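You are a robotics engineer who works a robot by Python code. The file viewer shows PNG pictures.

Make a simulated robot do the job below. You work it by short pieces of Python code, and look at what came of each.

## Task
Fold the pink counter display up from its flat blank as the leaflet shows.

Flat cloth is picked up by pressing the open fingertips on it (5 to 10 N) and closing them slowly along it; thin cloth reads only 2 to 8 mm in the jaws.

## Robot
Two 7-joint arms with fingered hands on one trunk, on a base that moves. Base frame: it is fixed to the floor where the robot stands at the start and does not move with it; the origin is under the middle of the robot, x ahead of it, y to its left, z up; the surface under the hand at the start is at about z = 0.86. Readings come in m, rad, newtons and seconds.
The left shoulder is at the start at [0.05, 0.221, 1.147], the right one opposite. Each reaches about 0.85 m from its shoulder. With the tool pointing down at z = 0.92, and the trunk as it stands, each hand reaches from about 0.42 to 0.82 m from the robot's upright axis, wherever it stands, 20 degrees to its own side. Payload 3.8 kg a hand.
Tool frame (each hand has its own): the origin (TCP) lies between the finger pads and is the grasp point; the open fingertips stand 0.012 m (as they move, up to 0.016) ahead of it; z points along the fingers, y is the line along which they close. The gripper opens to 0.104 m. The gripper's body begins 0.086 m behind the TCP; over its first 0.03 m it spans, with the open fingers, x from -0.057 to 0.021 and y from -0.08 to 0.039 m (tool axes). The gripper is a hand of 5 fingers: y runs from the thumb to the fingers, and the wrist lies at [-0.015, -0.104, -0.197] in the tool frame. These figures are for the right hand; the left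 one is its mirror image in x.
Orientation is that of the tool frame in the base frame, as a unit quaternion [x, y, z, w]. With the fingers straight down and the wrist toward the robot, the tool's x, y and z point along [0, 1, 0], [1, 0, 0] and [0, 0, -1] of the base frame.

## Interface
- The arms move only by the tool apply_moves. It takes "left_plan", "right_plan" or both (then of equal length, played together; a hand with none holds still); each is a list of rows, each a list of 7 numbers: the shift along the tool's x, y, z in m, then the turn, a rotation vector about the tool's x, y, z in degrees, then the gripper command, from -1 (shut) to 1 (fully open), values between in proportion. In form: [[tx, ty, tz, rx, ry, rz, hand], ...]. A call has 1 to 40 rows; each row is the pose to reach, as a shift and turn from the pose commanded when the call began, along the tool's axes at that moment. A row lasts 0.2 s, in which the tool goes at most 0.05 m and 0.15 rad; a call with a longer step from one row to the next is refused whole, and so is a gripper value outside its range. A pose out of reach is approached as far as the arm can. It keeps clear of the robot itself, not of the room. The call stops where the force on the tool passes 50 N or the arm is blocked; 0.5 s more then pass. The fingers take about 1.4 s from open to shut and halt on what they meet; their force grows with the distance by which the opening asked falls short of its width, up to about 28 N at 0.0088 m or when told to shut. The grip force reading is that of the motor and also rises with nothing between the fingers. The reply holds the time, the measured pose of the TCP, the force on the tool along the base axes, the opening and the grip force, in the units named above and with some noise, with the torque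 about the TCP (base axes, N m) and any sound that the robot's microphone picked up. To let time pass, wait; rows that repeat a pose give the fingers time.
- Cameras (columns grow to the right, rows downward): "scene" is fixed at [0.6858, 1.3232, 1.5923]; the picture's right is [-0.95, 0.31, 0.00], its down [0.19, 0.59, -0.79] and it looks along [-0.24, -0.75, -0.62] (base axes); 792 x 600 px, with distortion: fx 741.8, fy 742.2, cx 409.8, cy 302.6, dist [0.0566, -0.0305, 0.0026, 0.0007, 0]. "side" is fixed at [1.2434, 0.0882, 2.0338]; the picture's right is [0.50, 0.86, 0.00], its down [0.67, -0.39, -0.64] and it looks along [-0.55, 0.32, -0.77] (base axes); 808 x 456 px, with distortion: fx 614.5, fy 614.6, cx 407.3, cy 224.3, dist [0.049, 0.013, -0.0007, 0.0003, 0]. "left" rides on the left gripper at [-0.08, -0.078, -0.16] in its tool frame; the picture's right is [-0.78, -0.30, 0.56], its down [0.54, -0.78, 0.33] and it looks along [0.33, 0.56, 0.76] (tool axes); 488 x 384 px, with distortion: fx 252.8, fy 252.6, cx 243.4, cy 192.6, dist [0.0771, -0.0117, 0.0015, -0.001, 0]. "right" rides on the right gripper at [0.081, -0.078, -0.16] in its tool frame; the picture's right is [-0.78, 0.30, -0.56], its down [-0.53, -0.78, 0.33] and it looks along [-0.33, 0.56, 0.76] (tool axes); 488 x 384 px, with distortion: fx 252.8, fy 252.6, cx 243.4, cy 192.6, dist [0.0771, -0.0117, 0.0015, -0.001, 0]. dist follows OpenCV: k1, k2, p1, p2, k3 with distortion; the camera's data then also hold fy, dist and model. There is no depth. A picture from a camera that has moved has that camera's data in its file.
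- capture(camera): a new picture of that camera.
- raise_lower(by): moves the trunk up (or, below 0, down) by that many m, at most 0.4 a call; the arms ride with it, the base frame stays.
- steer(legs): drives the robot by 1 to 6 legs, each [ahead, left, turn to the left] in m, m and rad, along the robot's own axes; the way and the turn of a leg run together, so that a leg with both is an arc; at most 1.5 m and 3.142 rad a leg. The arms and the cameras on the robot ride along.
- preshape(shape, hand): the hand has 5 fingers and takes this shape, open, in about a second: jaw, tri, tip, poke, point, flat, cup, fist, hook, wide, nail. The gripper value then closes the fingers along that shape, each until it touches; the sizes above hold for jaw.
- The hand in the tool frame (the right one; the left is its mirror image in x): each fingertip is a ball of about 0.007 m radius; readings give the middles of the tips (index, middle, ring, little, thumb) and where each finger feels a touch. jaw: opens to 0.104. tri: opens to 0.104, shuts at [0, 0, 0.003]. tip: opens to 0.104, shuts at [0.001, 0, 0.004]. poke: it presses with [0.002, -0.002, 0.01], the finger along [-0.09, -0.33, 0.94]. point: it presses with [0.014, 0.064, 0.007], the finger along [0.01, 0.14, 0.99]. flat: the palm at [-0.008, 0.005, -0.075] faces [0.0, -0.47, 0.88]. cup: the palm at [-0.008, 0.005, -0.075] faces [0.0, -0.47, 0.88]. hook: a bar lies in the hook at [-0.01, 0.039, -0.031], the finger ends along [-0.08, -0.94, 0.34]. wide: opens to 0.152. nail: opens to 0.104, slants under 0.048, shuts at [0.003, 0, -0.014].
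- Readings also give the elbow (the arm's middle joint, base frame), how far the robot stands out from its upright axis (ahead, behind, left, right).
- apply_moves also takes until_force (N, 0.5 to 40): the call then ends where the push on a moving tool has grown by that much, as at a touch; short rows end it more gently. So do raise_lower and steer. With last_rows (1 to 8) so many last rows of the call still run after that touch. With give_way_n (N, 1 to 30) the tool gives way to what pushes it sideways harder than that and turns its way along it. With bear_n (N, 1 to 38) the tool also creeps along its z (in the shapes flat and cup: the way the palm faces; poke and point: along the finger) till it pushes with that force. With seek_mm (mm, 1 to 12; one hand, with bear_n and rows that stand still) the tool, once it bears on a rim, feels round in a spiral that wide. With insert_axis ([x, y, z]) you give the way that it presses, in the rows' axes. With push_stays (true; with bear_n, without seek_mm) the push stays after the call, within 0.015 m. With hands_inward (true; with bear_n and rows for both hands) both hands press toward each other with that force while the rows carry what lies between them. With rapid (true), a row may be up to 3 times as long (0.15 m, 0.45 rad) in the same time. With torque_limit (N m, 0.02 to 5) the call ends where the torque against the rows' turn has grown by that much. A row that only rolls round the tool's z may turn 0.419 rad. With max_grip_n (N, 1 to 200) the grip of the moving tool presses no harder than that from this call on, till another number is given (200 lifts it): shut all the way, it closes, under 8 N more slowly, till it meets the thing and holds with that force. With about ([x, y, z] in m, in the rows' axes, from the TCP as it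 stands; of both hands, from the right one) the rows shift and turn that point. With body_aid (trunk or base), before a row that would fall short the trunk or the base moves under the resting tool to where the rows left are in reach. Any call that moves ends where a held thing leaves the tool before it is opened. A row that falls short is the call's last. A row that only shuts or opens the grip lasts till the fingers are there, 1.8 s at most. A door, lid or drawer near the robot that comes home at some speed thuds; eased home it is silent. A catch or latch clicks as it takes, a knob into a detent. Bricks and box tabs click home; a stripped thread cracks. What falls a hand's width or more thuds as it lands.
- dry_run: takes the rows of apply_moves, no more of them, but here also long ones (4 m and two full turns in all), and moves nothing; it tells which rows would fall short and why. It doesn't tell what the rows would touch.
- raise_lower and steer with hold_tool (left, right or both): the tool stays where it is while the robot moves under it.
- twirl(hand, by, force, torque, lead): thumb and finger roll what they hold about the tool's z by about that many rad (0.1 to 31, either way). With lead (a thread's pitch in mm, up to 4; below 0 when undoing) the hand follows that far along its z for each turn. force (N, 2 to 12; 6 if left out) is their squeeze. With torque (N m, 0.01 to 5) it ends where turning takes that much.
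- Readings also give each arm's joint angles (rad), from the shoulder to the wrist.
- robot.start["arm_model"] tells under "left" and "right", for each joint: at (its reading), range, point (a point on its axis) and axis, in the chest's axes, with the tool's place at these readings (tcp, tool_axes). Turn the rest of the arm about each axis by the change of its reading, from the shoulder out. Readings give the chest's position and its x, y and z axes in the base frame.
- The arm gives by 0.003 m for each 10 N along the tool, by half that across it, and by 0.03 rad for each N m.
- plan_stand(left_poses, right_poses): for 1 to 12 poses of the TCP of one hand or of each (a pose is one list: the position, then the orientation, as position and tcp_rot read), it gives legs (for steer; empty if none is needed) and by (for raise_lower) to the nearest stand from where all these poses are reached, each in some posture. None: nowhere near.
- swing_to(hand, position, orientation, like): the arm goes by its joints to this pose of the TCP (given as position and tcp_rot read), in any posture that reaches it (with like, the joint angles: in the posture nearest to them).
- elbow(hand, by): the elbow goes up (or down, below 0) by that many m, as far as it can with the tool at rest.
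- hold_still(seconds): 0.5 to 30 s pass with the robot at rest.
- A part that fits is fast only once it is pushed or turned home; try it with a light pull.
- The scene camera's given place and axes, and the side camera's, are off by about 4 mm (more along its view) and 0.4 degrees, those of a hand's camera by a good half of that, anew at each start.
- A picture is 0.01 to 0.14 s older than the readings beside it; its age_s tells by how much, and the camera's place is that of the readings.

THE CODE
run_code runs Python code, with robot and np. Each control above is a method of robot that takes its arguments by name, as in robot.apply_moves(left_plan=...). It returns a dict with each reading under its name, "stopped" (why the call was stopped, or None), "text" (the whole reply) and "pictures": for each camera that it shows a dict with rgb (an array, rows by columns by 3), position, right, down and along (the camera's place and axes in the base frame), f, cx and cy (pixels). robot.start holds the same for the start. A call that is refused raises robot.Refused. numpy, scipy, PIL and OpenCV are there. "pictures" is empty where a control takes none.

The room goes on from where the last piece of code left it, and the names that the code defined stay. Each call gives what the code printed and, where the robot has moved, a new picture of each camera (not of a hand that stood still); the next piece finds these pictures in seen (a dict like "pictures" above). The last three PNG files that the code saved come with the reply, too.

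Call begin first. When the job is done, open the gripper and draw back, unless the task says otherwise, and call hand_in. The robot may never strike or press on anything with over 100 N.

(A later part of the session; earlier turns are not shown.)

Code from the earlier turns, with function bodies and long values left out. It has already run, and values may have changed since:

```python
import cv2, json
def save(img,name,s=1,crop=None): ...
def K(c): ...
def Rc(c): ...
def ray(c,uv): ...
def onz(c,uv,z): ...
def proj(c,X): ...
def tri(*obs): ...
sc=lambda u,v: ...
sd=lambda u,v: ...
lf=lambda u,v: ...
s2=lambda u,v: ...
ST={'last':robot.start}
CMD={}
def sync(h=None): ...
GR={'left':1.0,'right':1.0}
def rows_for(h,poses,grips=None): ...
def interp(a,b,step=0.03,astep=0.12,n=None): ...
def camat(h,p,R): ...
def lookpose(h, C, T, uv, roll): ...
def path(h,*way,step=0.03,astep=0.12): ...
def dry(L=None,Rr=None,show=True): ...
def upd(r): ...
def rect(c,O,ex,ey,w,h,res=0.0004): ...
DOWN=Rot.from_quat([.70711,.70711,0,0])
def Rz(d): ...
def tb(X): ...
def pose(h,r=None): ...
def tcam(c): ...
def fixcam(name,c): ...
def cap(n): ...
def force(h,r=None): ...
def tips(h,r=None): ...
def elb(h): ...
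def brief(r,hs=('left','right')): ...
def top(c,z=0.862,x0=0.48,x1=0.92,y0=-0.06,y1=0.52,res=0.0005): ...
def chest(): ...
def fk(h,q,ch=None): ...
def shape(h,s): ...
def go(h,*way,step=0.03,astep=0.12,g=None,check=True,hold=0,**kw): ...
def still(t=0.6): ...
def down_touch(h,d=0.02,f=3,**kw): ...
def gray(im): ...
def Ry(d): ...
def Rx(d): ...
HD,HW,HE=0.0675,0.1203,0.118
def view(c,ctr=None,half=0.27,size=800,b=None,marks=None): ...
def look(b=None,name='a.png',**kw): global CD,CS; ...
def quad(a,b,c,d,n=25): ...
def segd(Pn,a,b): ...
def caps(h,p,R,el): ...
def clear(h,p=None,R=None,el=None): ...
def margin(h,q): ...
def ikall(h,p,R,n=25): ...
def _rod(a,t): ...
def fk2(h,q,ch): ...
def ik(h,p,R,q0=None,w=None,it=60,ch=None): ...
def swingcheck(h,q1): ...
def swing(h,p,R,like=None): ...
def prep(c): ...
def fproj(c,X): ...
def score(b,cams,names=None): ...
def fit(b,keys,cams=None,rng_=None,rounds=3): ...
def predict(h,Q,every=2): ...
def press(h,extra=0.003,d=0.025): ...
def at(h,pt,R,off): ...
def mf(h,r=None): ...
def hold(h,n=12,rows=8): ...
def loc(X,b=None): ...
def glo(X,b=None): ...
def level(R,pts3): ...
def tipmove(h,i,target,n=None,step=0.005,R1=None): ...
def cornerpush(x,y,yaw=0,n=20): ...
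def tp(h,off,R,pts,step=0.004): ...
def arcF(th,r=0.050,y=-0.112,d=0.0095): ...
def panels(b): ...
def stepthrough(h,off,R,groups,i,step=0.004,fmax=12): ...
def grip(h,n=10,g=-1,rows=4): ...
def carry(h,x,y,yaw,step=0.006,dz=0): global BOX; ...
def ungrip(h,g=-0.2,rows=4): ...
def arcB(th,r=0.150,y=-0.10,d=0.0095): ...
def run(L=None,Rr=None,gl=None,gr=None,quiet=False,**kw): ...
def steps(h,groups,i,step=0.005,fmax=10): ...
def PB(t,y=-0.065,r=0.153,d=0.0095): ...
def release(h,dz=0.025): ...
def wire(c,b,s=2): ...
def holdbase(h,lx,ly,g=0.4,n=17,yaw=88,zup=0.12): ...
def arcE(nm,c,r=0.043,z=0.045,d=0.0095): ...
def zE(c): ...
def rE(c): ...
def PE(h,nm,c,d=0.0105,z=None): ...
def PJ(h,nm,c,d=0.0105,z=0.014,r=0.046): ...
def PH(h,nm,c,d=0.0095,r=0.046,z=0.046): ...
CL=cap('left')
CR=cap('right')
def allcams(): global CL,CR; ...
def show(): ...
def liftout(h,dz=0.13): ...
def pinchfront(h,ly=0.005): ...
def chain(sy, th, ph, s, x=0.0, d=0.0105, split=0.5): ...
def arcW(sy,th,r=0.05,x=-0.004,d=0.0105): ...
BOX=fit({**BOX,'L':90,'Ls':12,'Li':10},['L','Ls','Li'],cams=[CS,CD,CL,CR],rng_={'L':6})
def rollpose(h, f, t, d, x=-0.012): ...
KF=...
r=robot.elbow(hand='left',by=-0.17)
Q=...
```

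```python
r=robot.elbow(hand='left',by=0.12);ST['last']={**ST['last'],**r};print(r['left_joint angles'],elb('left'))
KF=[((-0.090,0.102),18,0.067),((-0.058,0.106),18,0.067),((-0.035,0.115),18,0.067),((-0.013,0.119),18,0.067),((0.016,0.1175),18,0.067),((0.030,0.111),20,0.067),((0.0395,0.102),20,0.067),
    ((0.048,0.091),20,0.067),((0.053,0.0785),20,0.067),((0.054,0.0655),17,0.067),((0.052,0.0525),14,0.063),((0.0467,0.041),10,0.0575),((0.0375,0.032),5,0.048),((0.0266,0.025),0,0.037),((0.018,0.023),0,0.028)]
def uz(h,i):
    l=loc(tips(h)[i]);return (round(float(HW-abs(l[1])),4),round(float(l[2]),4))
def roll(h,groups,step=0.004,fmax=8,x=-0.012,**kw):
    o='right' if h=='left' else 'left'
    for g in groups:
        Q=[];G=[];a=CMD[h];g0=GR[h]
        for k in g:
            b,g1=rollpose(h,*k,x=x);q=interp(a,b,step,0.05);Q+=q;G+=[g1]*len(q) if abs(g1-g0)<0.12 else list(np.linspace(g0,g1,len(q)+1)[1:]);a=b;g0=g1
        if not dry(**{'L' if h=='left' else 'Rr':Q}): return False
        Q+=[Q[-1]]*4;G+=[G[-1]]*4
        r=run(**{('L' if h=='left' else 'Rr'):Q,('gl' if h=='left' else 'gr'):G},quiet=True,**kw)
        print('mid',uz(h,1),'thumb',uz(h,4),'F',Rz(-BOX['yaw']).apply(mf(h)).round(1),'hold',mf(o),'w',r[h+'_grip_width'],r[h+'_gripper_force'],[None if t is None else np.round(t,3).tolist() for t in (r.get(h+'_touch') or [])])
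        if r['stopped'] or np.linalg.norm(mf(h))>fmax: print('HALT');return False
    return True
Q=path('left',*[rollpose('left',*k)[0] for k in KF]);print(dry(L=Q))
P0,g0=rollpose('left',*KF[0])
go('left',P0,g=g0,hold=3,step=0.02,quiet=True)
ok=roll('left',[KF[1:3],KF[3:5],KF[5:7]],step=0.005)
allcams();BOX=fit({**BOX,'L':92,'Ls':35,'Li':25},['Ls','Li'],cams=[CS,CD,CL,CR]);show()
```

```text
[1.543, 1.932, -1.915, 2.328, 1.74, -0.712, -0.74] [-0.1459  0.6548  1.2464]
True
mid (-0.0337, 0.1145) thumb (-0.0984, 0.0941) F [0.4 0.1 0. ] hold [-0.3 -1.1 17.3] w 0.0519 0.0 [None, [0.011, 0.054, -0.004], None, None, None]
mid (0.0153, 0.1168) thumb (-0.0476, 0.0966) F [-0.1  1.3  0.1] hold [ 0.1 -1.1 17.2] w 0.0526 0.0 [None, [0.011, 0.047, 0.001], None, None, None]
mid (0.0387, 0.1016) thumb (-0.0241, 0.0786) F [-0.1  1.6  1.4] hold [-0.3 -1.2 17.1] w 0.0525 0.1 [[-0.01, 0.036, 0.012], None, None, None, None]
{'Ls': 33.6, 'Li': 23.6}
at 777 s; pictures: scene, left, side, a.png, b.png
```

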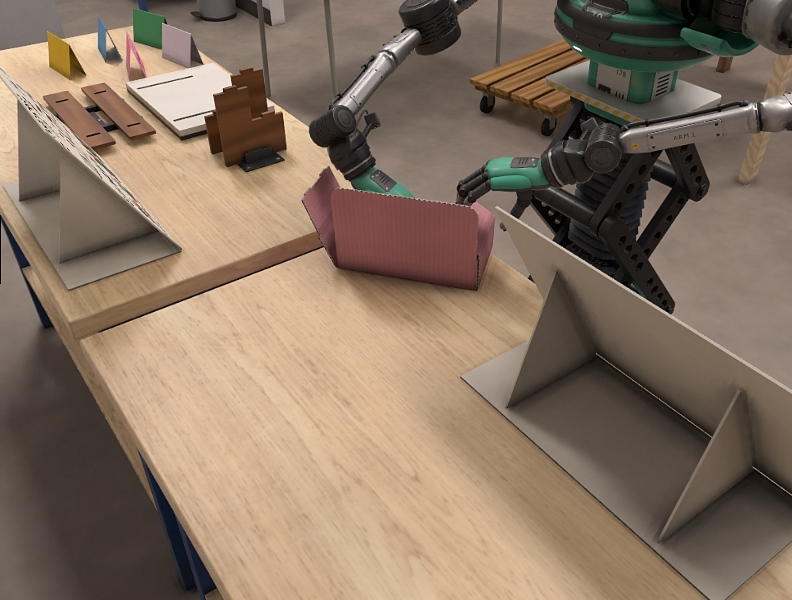

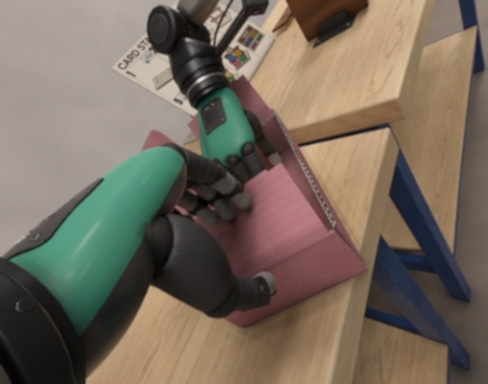

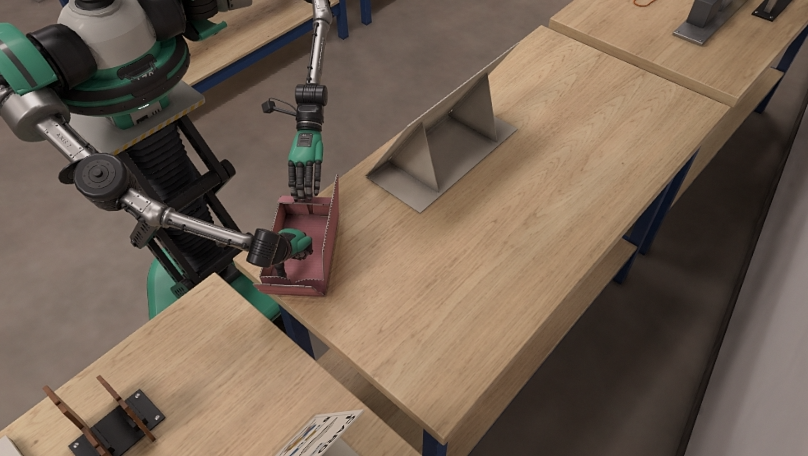

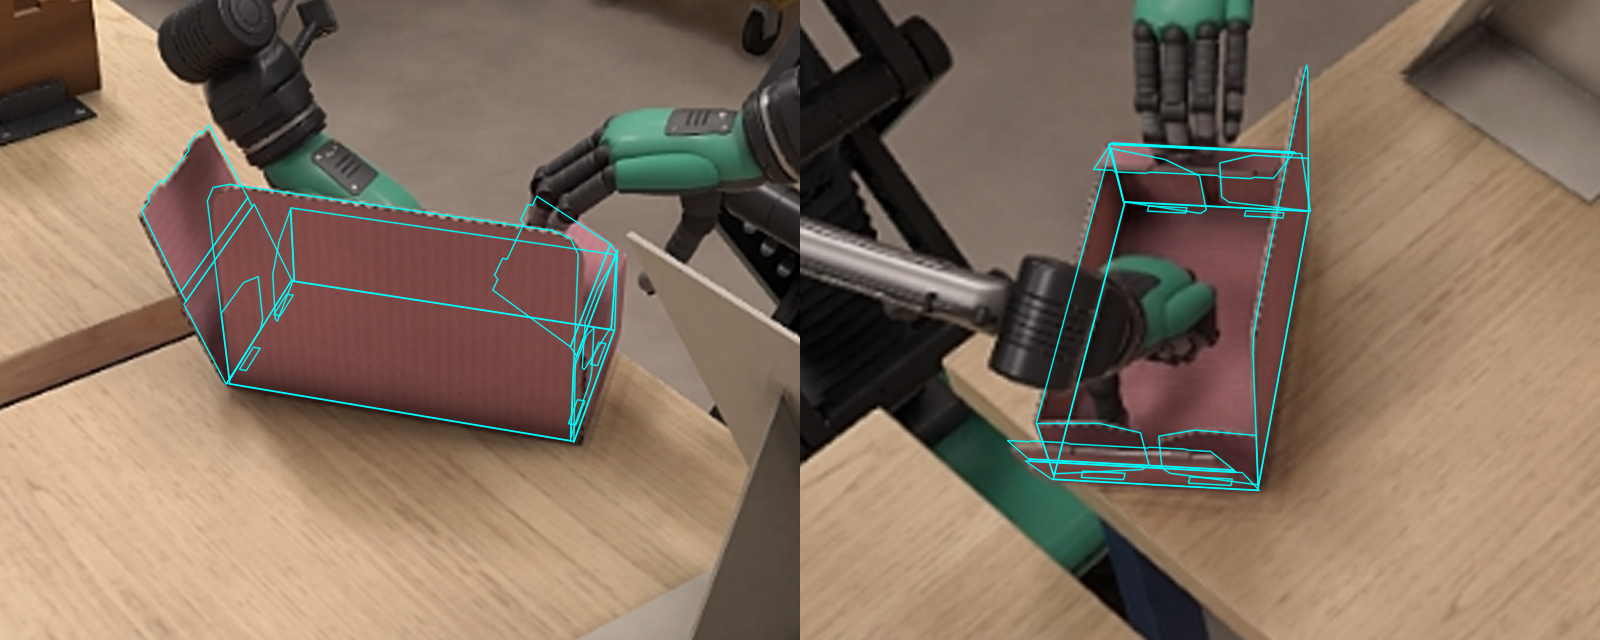

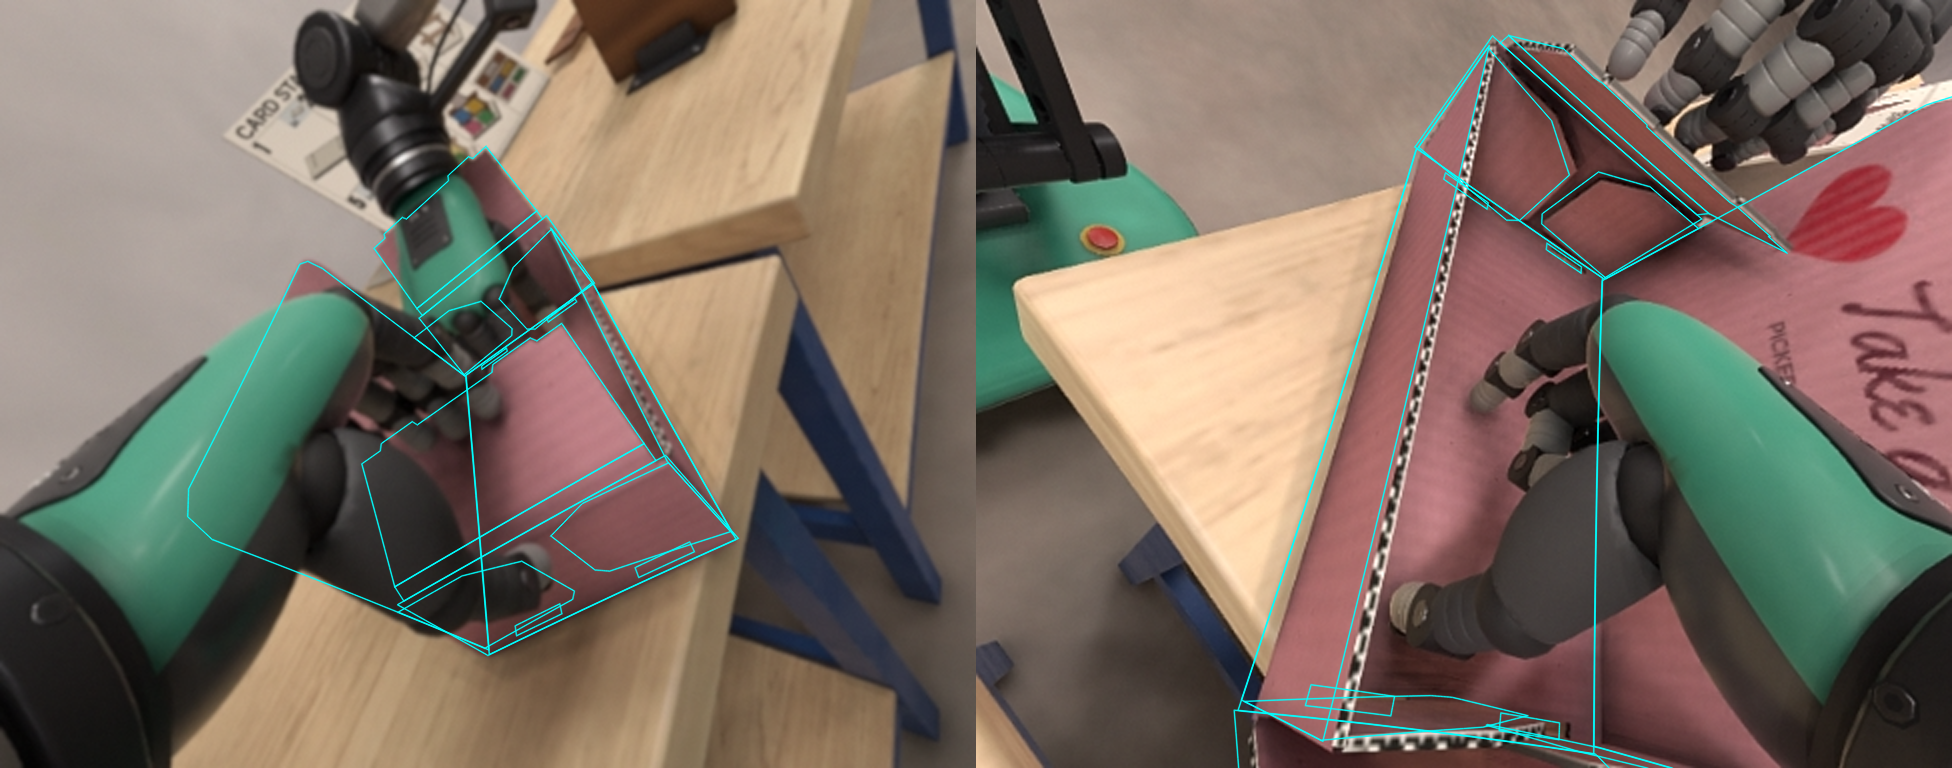

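```python
ok=roll('left',[KF[7:8],KF[8:9],KF[9:10],KF[10:11]],step=0.004,fmax=6,max_grip_n=12)
allcams();BOX=fit({**BOX,'L':91,'Ls':80,'Li':40},['Ls','Li'],cams=[CS,CD,CL,CR]);show()
```

```text
mid (0.047, 0.0912) thumb (-0.0154, 0.0688) F [0.3 0.4 1.5] hold [-0.2 -1.2 17. ] w 0.0526 0.1 [None, [0.008, 0.032, 0.012], None, None, None]
mid (0.0531, 0.0787) thumb (-0.0106, 0.0561) F [-0.5  0.5  1.2] hold [ 0.1 -0.9 17.1] w 0.0526 0.1 [None, [0.009, 0.034, 0.012], None, None, None]
mid (0.0539, 0.0644) thumb (-0.0109, 0.0453) F [ 0.3 -0.6  1.5] hold [-0.1 -0.9 17. ] w 0.0526 0.1 [None, [0.01, 0.033, 0.012], None, None, None]
  ! STOP stopped in row 7 (left hand): the held thing left the tool; the commanded pose is now the measured one
mid (0.0516, 0.0525) thumb (-0.0108, 0.0373) F [0.1 0.5 1.8] hold [-0.3 -1.  16.9] w 0.0494 0.0 [None, [0.01, 0.032, 0.012], None, None, None]
HALT
{'Ls': 61.7, 'Li': 56.1}
at 785 s; pictures: scene, left, side, a.png, b.png
```

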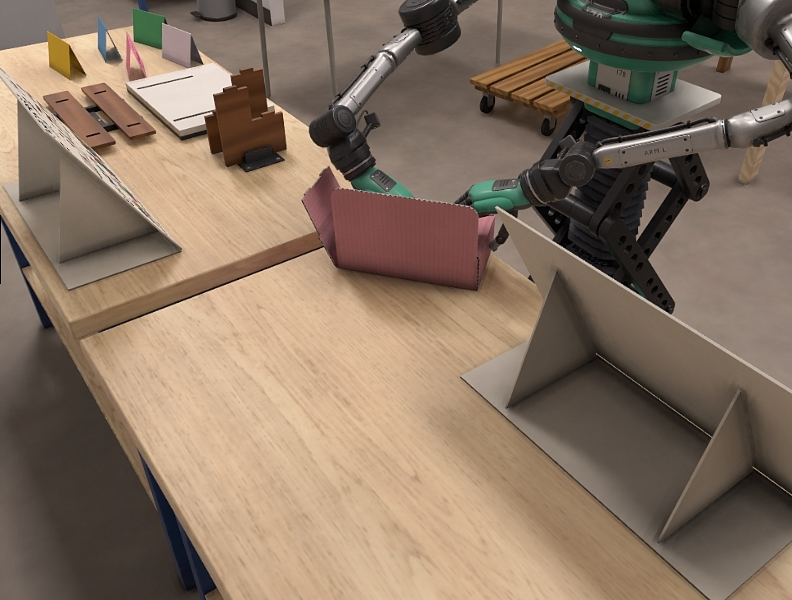

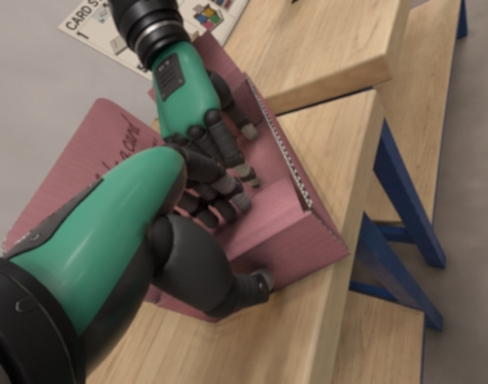

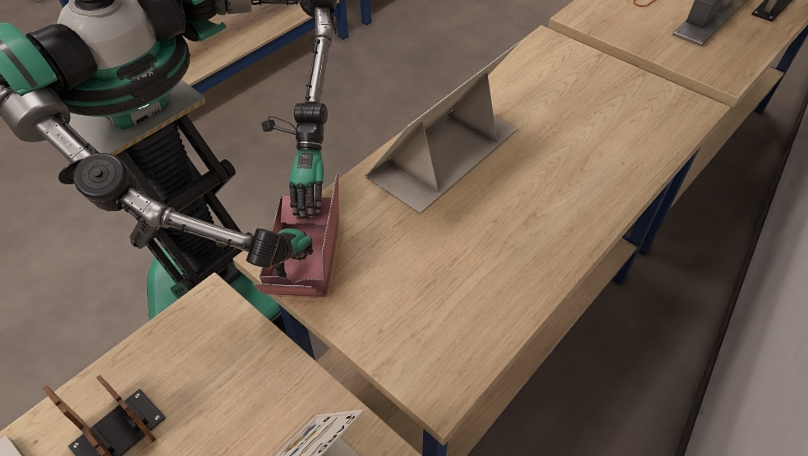

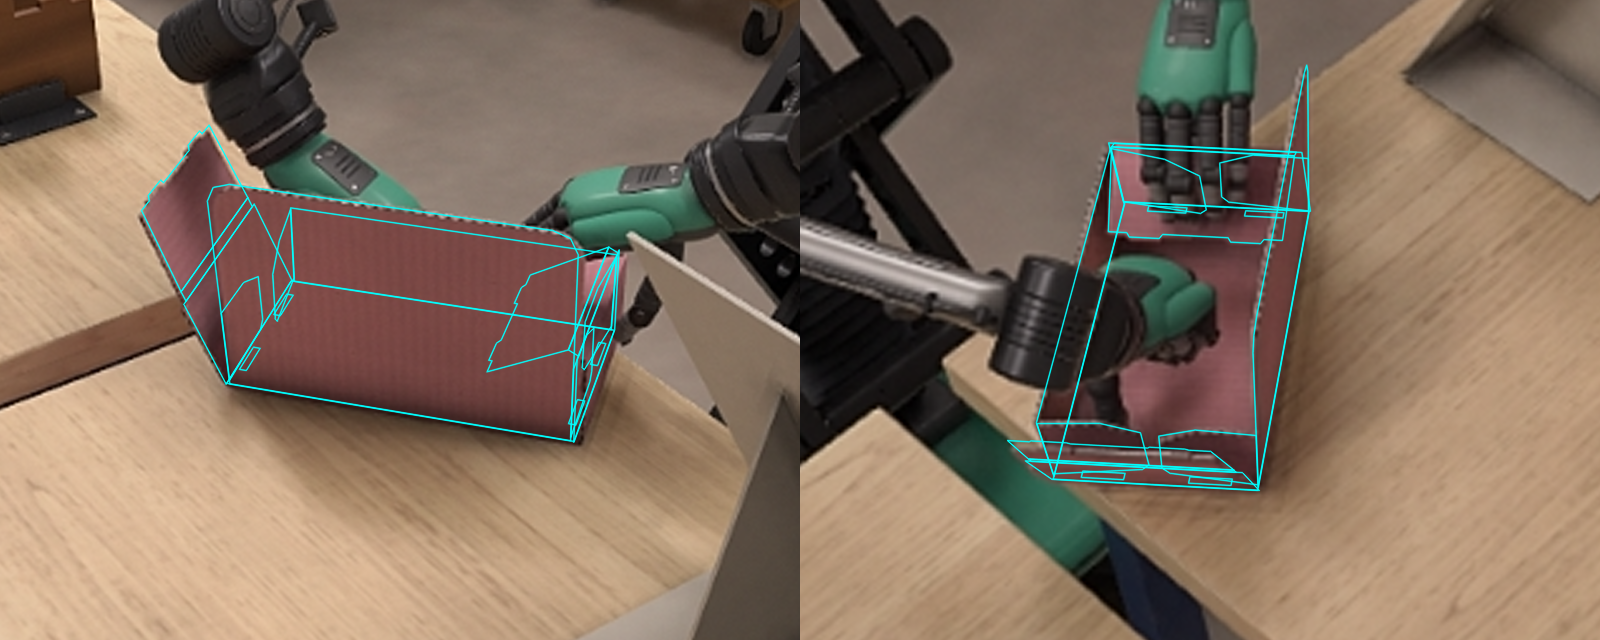

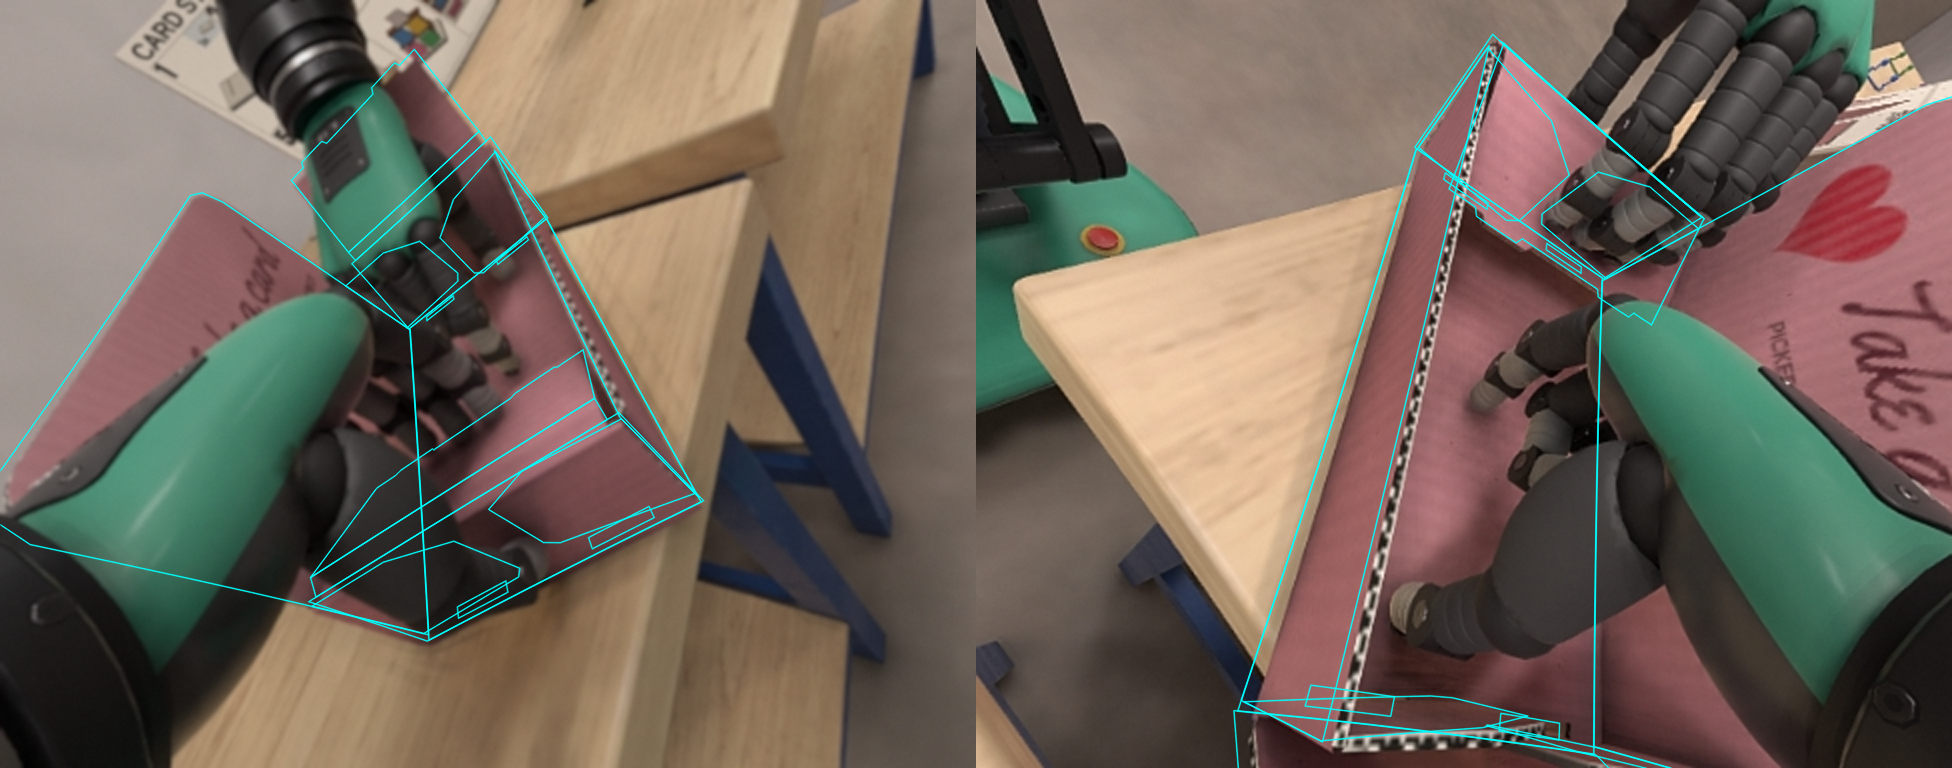

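```python
def rollr(h,groups,**kw):
    for g in groups:
        for tr in range(3):
            ok=roll(h,[g],**kw)
            if ok: break
            if 'held thing left' not in str(ST['last']['stopped']): return False
            g=g[-1:]
        else: return False
    return True
ok=rollr('left',[KF[11:12],KF[12:13]],step=0.003,fmax=6)
allcams();BOX=fit({**BOX,'L':91,'Ls':75,'Li':75},['Ls','Li'],cams=[CS,CD,CL,CR]);show()
```

```text
mid (0.0454, 0.0424) thumb (-0.0087, 0.0339) F [-0.3  1.1  2.6] hold [ 0.2 -1.1 17.1] w 0.0401 1.4 [[-0.006, 0.023, 0.009], [0.01, 0.026, 0.011], [0.027, 0.02, 0.004], None, [0.001, -0.021, 0.003]]
mid (0.0376, 0.0336) thumb (-0.0083, 0.0304) F [ 0.2 -0.   1.9] hold [-0.4 -1.  17. ] w 0.0317 1.5 [[-0.007, 0.019, 0.007], [0.011, 0.019, 0.006], None, None, [-0.0, -0.016, 0.003]]
{'Ls': 65.0, 'Li': 91.7}
at 789 s; pictures: scene, left, side, a.png, b.png
```

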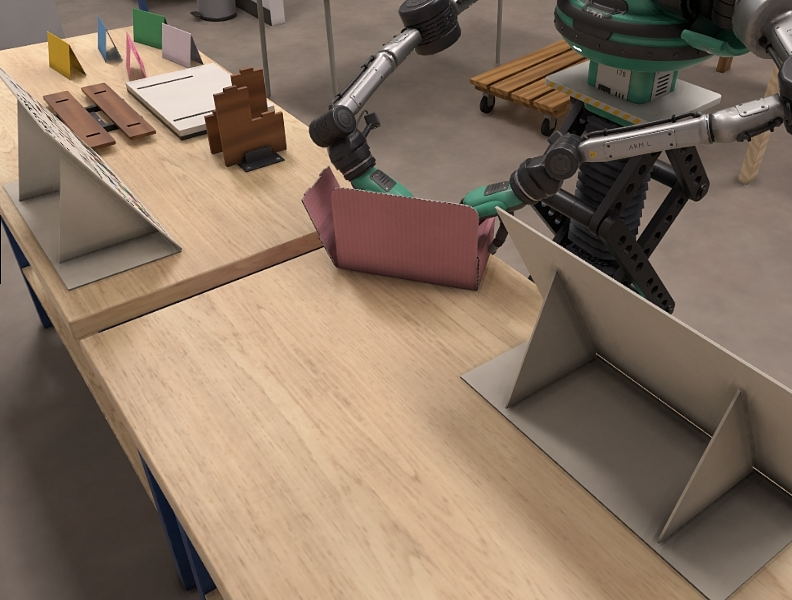

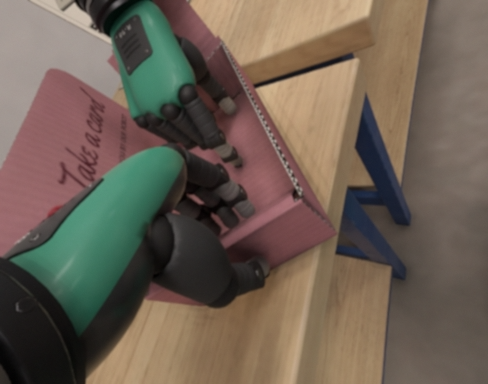

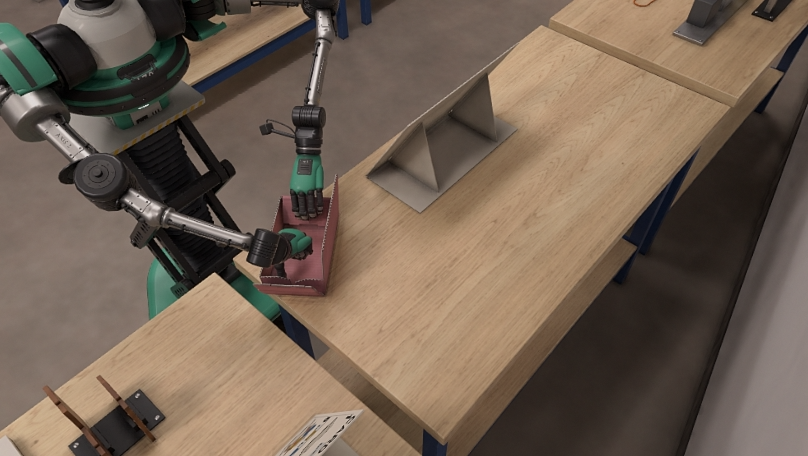

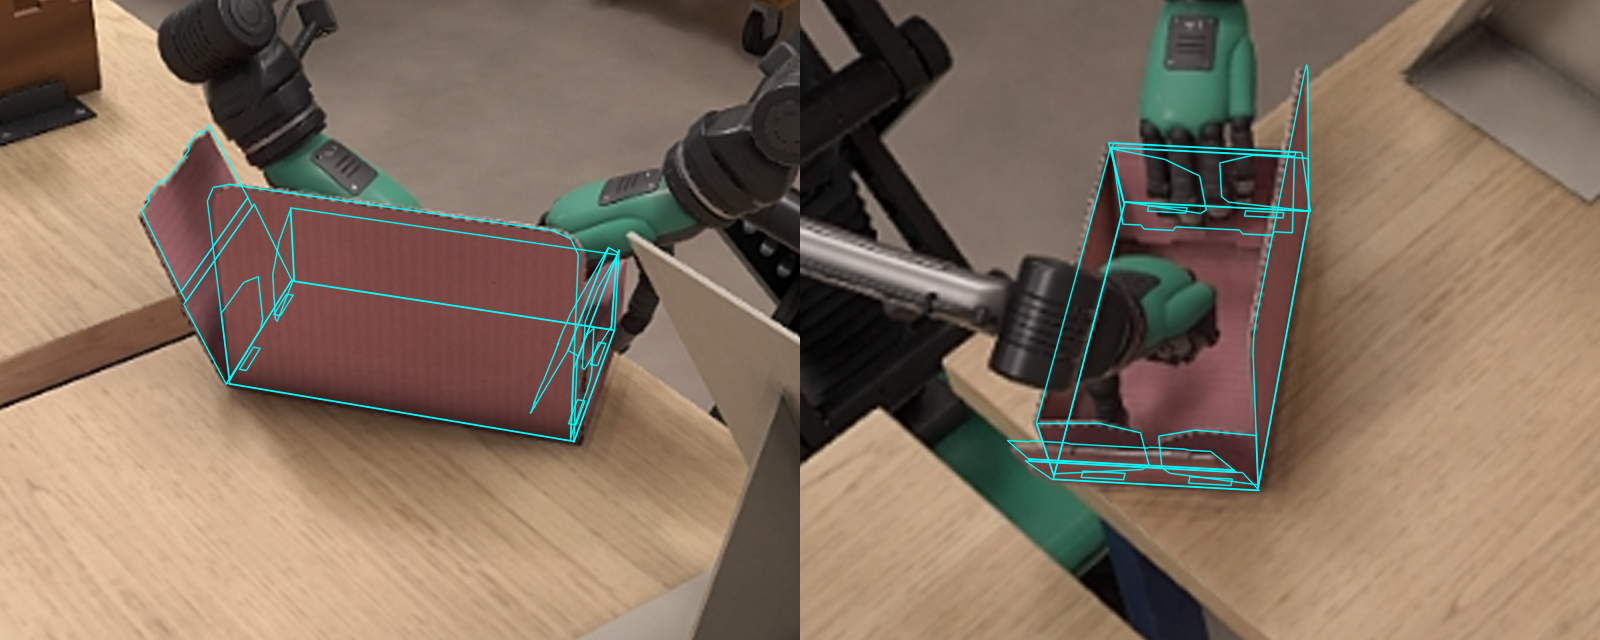

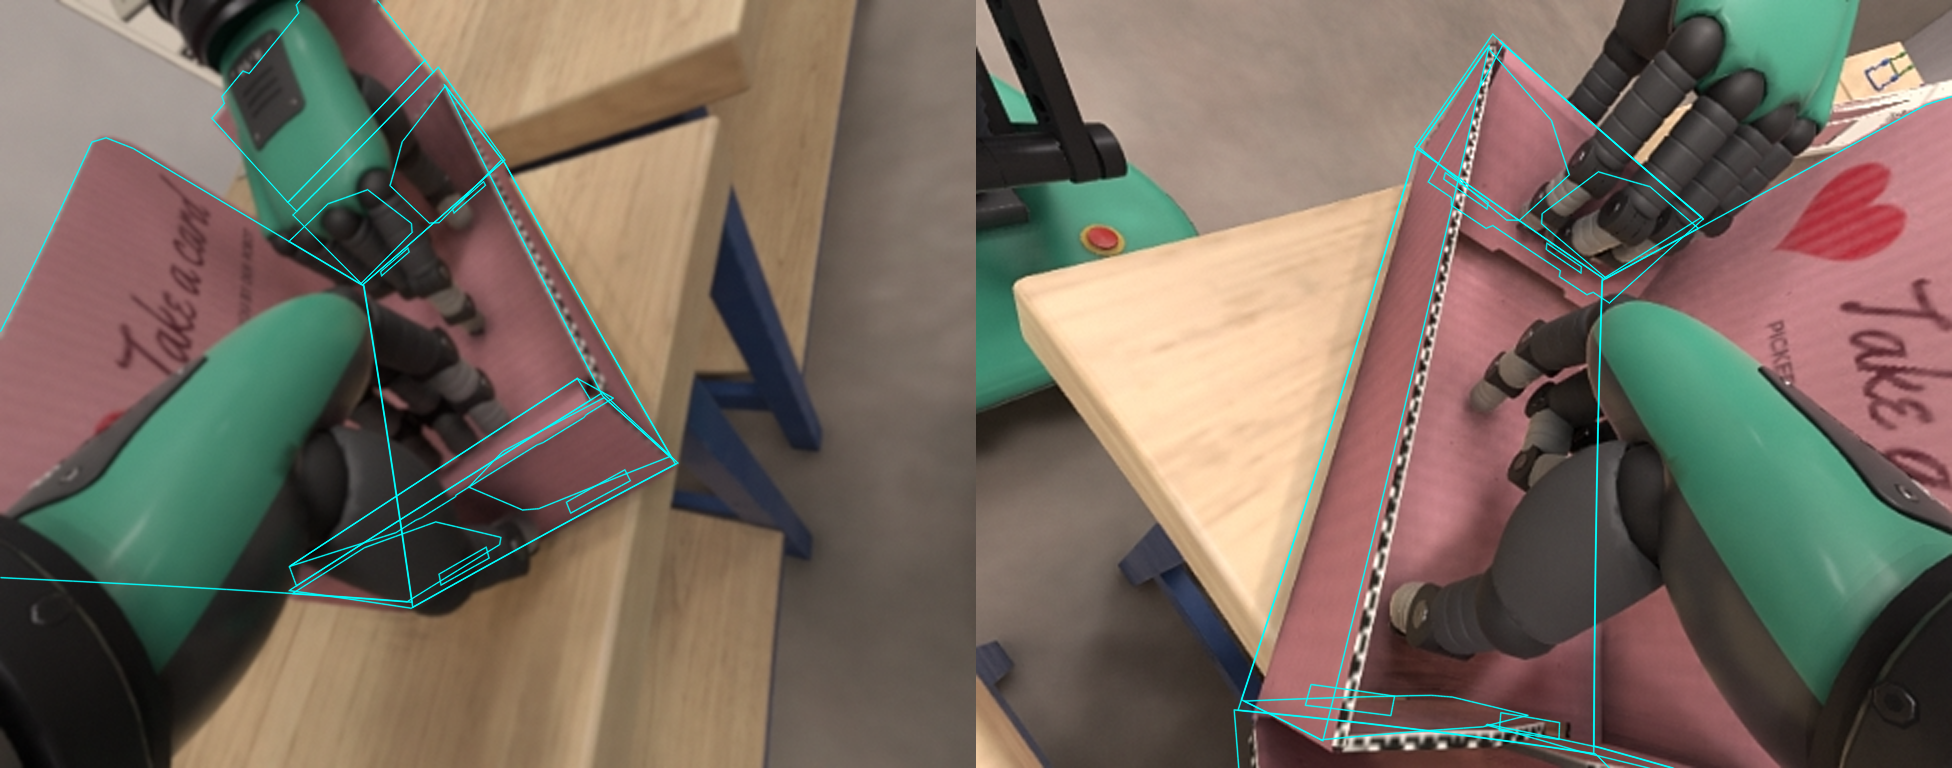

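```python
ok=rollr('left',[[((0.0266,0.026),0,0.037)],[((0.020,0.025),0,0.030)]],step=0.003,fmax=7)
print(ST['last']['text'][-700:])
allcams();save(np.hstack([cv2.resize(np.asarray(CL['rgb']),None,fx=2,fy=2,interpolation=cv2.INTER_CUBIC),cv2.resize(np.asarray(CR['rgb']),None,fx=2,fy=2,interpolation=cv2.INTER_CUBIC)]),'b.png')
```

```text
mid (0.026, 0.0288) thumb (-0.0085, 0.0294) F [-0.6  2.2  2.7] hold [ 0.3 -0.8 16.8] w 0.0245 9.2 [[-0.006, 0.013, 0.004], [0.01, 0.014, 0.006], None, None, [-0.0, -0.01, 0.002]]
mid (0.0248, 0.0287) thumb (-0.007, 0.0296) F [ 0.5 -0.6  3.6] hold [-0.2 -0.8 17. ] w 0.0221 12.5 [[-0.006, 0.013, 0.005], [0.01, 0.014, 0.006], None, None, [-0.0, -0.009, 0.002]]
er_force: 0.4
right_shape: tip
right_fingertips: [[-0.0001, 0.0432, 0.0045], [-0.0092, -0.0045, -0.0496], [-0.0254, -0.0075, -0.0571], [-0.0359, -0.0078, -0.0633], [-0.0003, -0.0442, 0.0028]]
right_touch: [[0.0034, 0.0481, 0.011], -, -, -, [0.0039, -0.0489, 0.0111]]
right_joint angles: [1.241, 0.106, -1.356, 0.595, 1.876, -1.391, -1.693]
right_elbow: [0.22, 0.0, 1.1475]
left joints allow a turn about the tool's z of: [0.0, -2.793]
trunk travel left (down, up): [-0.325, 0.132]
robot x, y, heading: [-0.1318, 0.1177, 0.326]
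stands out: [0.645, 0.39, 0.522, 0.346]
chest position: [-0.1486, 0.1096, 1.2539]
chest axes: [[0.9471, 0.3178, -0.0454], [-0.3181, 0.9481, 0.0002], [0.0431, 0.0143, 0.999]]
at 792 s; pictures: scene, left, side, a.png, b.png
```

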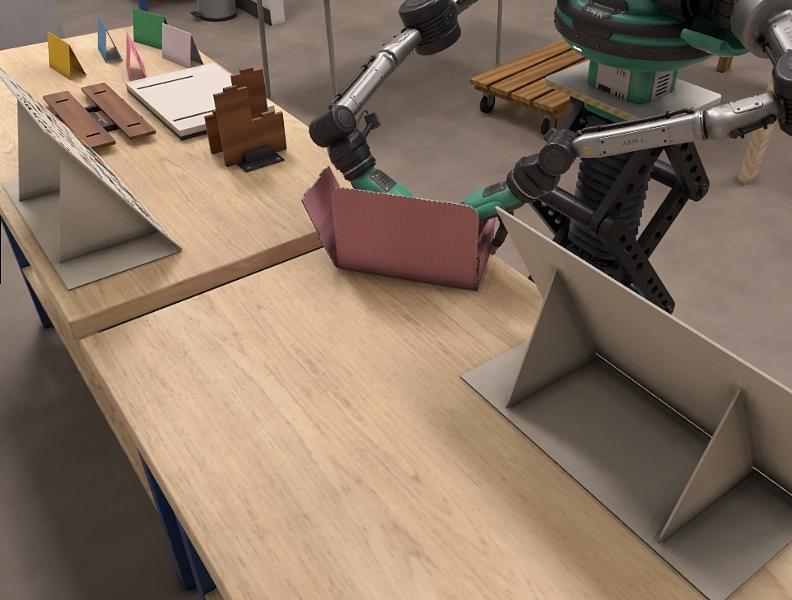

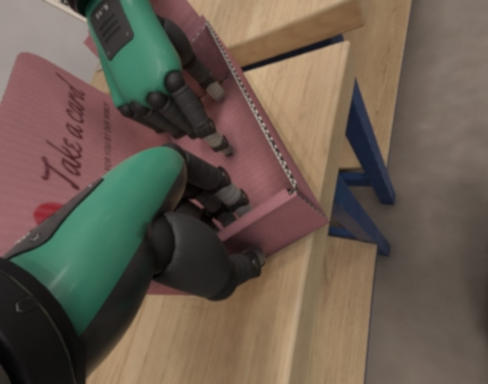

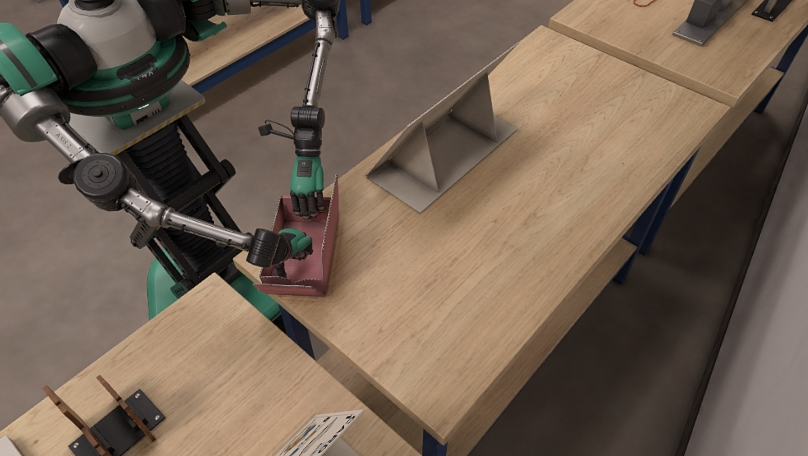

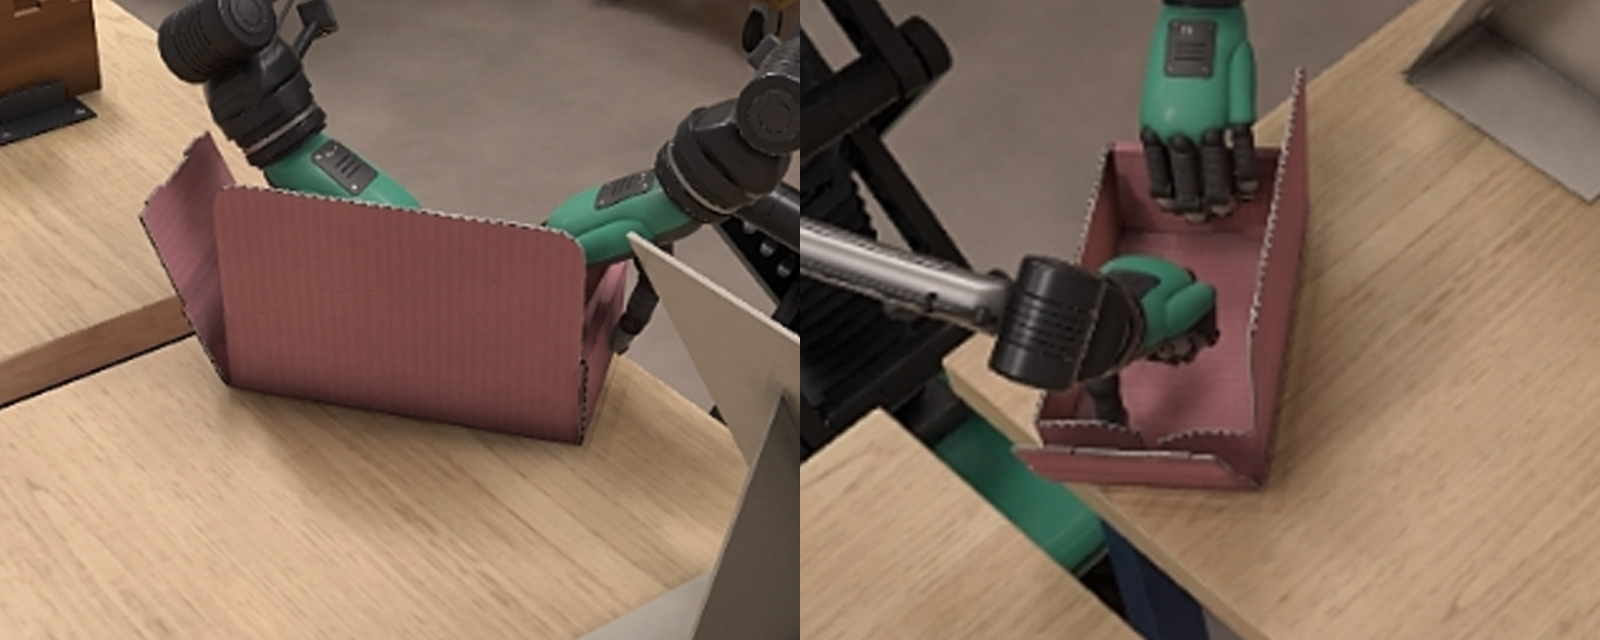

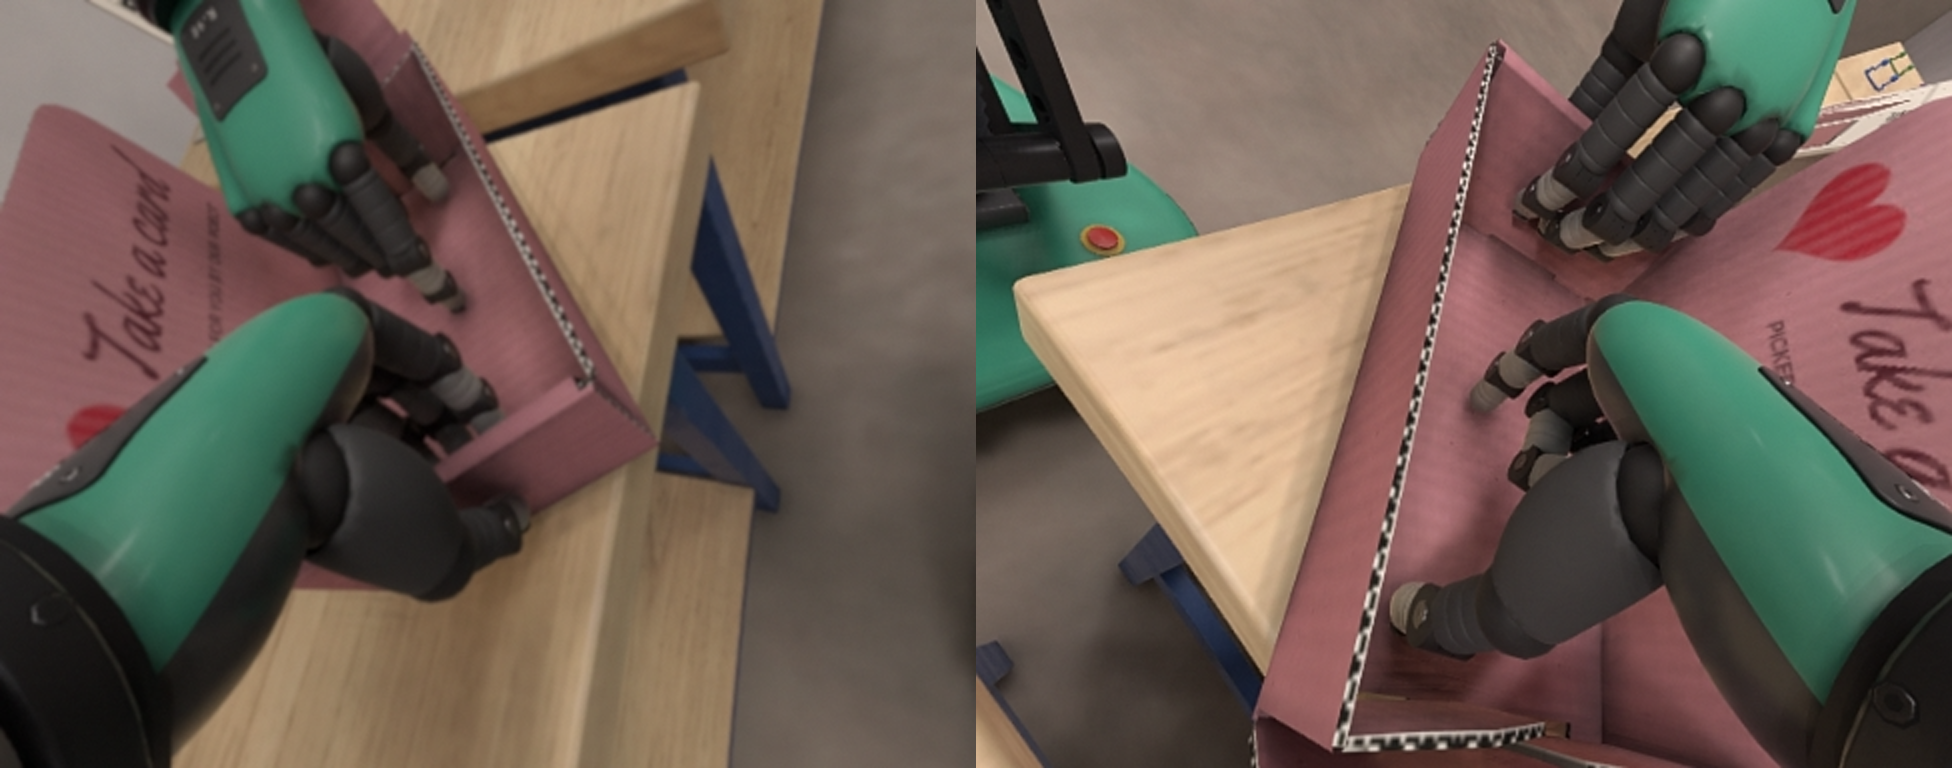

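```python
def squeeze(h,n,g=-1,rows=5):
    r=run(**{('L' if h=='left' else 'Rr'):[CMD[h]]*rows,('gl' if h=='left' else 'gr'):g},max_grip_n=n,quiet=True)
    o='right' if h=='left' else 'left'
    print(n,'idx',uz(h,0),'mid',uz(h,1),'thumb',uz(h,4),'F',Rz(-BOX['yaw']).apply(mf(h)).round(1),'hold',mf(o),'w',r[h+'_grip_width'],r[h+'_gripper_force'],[t is not None for t in (r.get(h+'_touch') or [])])
    return r
for n in (15,18,21):
    r=squeeze('left',n)
    if r['left_grip_width']<0.013: break
def closeups():
    allcams();save(np.hstack([cv2.resize(np.asarray(CL['rgb']),None,fx=2,fy=2,interpolation=cv2.INTER_CUBIC),cv2.resize(np.asarray(CR['rgb']),None,fx=2,fy=2,interpolation=cv2.INTER_CUBIC)]),'b.png')
closeups()
```

```text
15 idx (0.0227, 0.0276) mid (0.0246, 0.0289) thumb (-0.0072, 0.0298) F [ 0.5 -0.1  3.9] hold [-0.3 -1.2 17.3] w 0.0204 15.2 [True, True, True, False, True]
18 idx (0.0226, 0.0281) mid (0.0236, 0.0295) thumb (-0.0072, 0.0297) F [ 0.6 -0.2  4. ] hold [ 0.  -1.1 17.2] w 0.0193 17.8 [True, True, True, False, True]
21 idx (0.0219, 0.0286) mid (0.0234, 0.0295) thumb (-0.0073, 0.0297) F [ 0.7 -0.2  4. ] hold [-0.1 -1.2 17.1] w 0.0188 20.8 [True, True, True, False, True]
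at 796 s; pictures: scene, left, side, a.png, b.png
```

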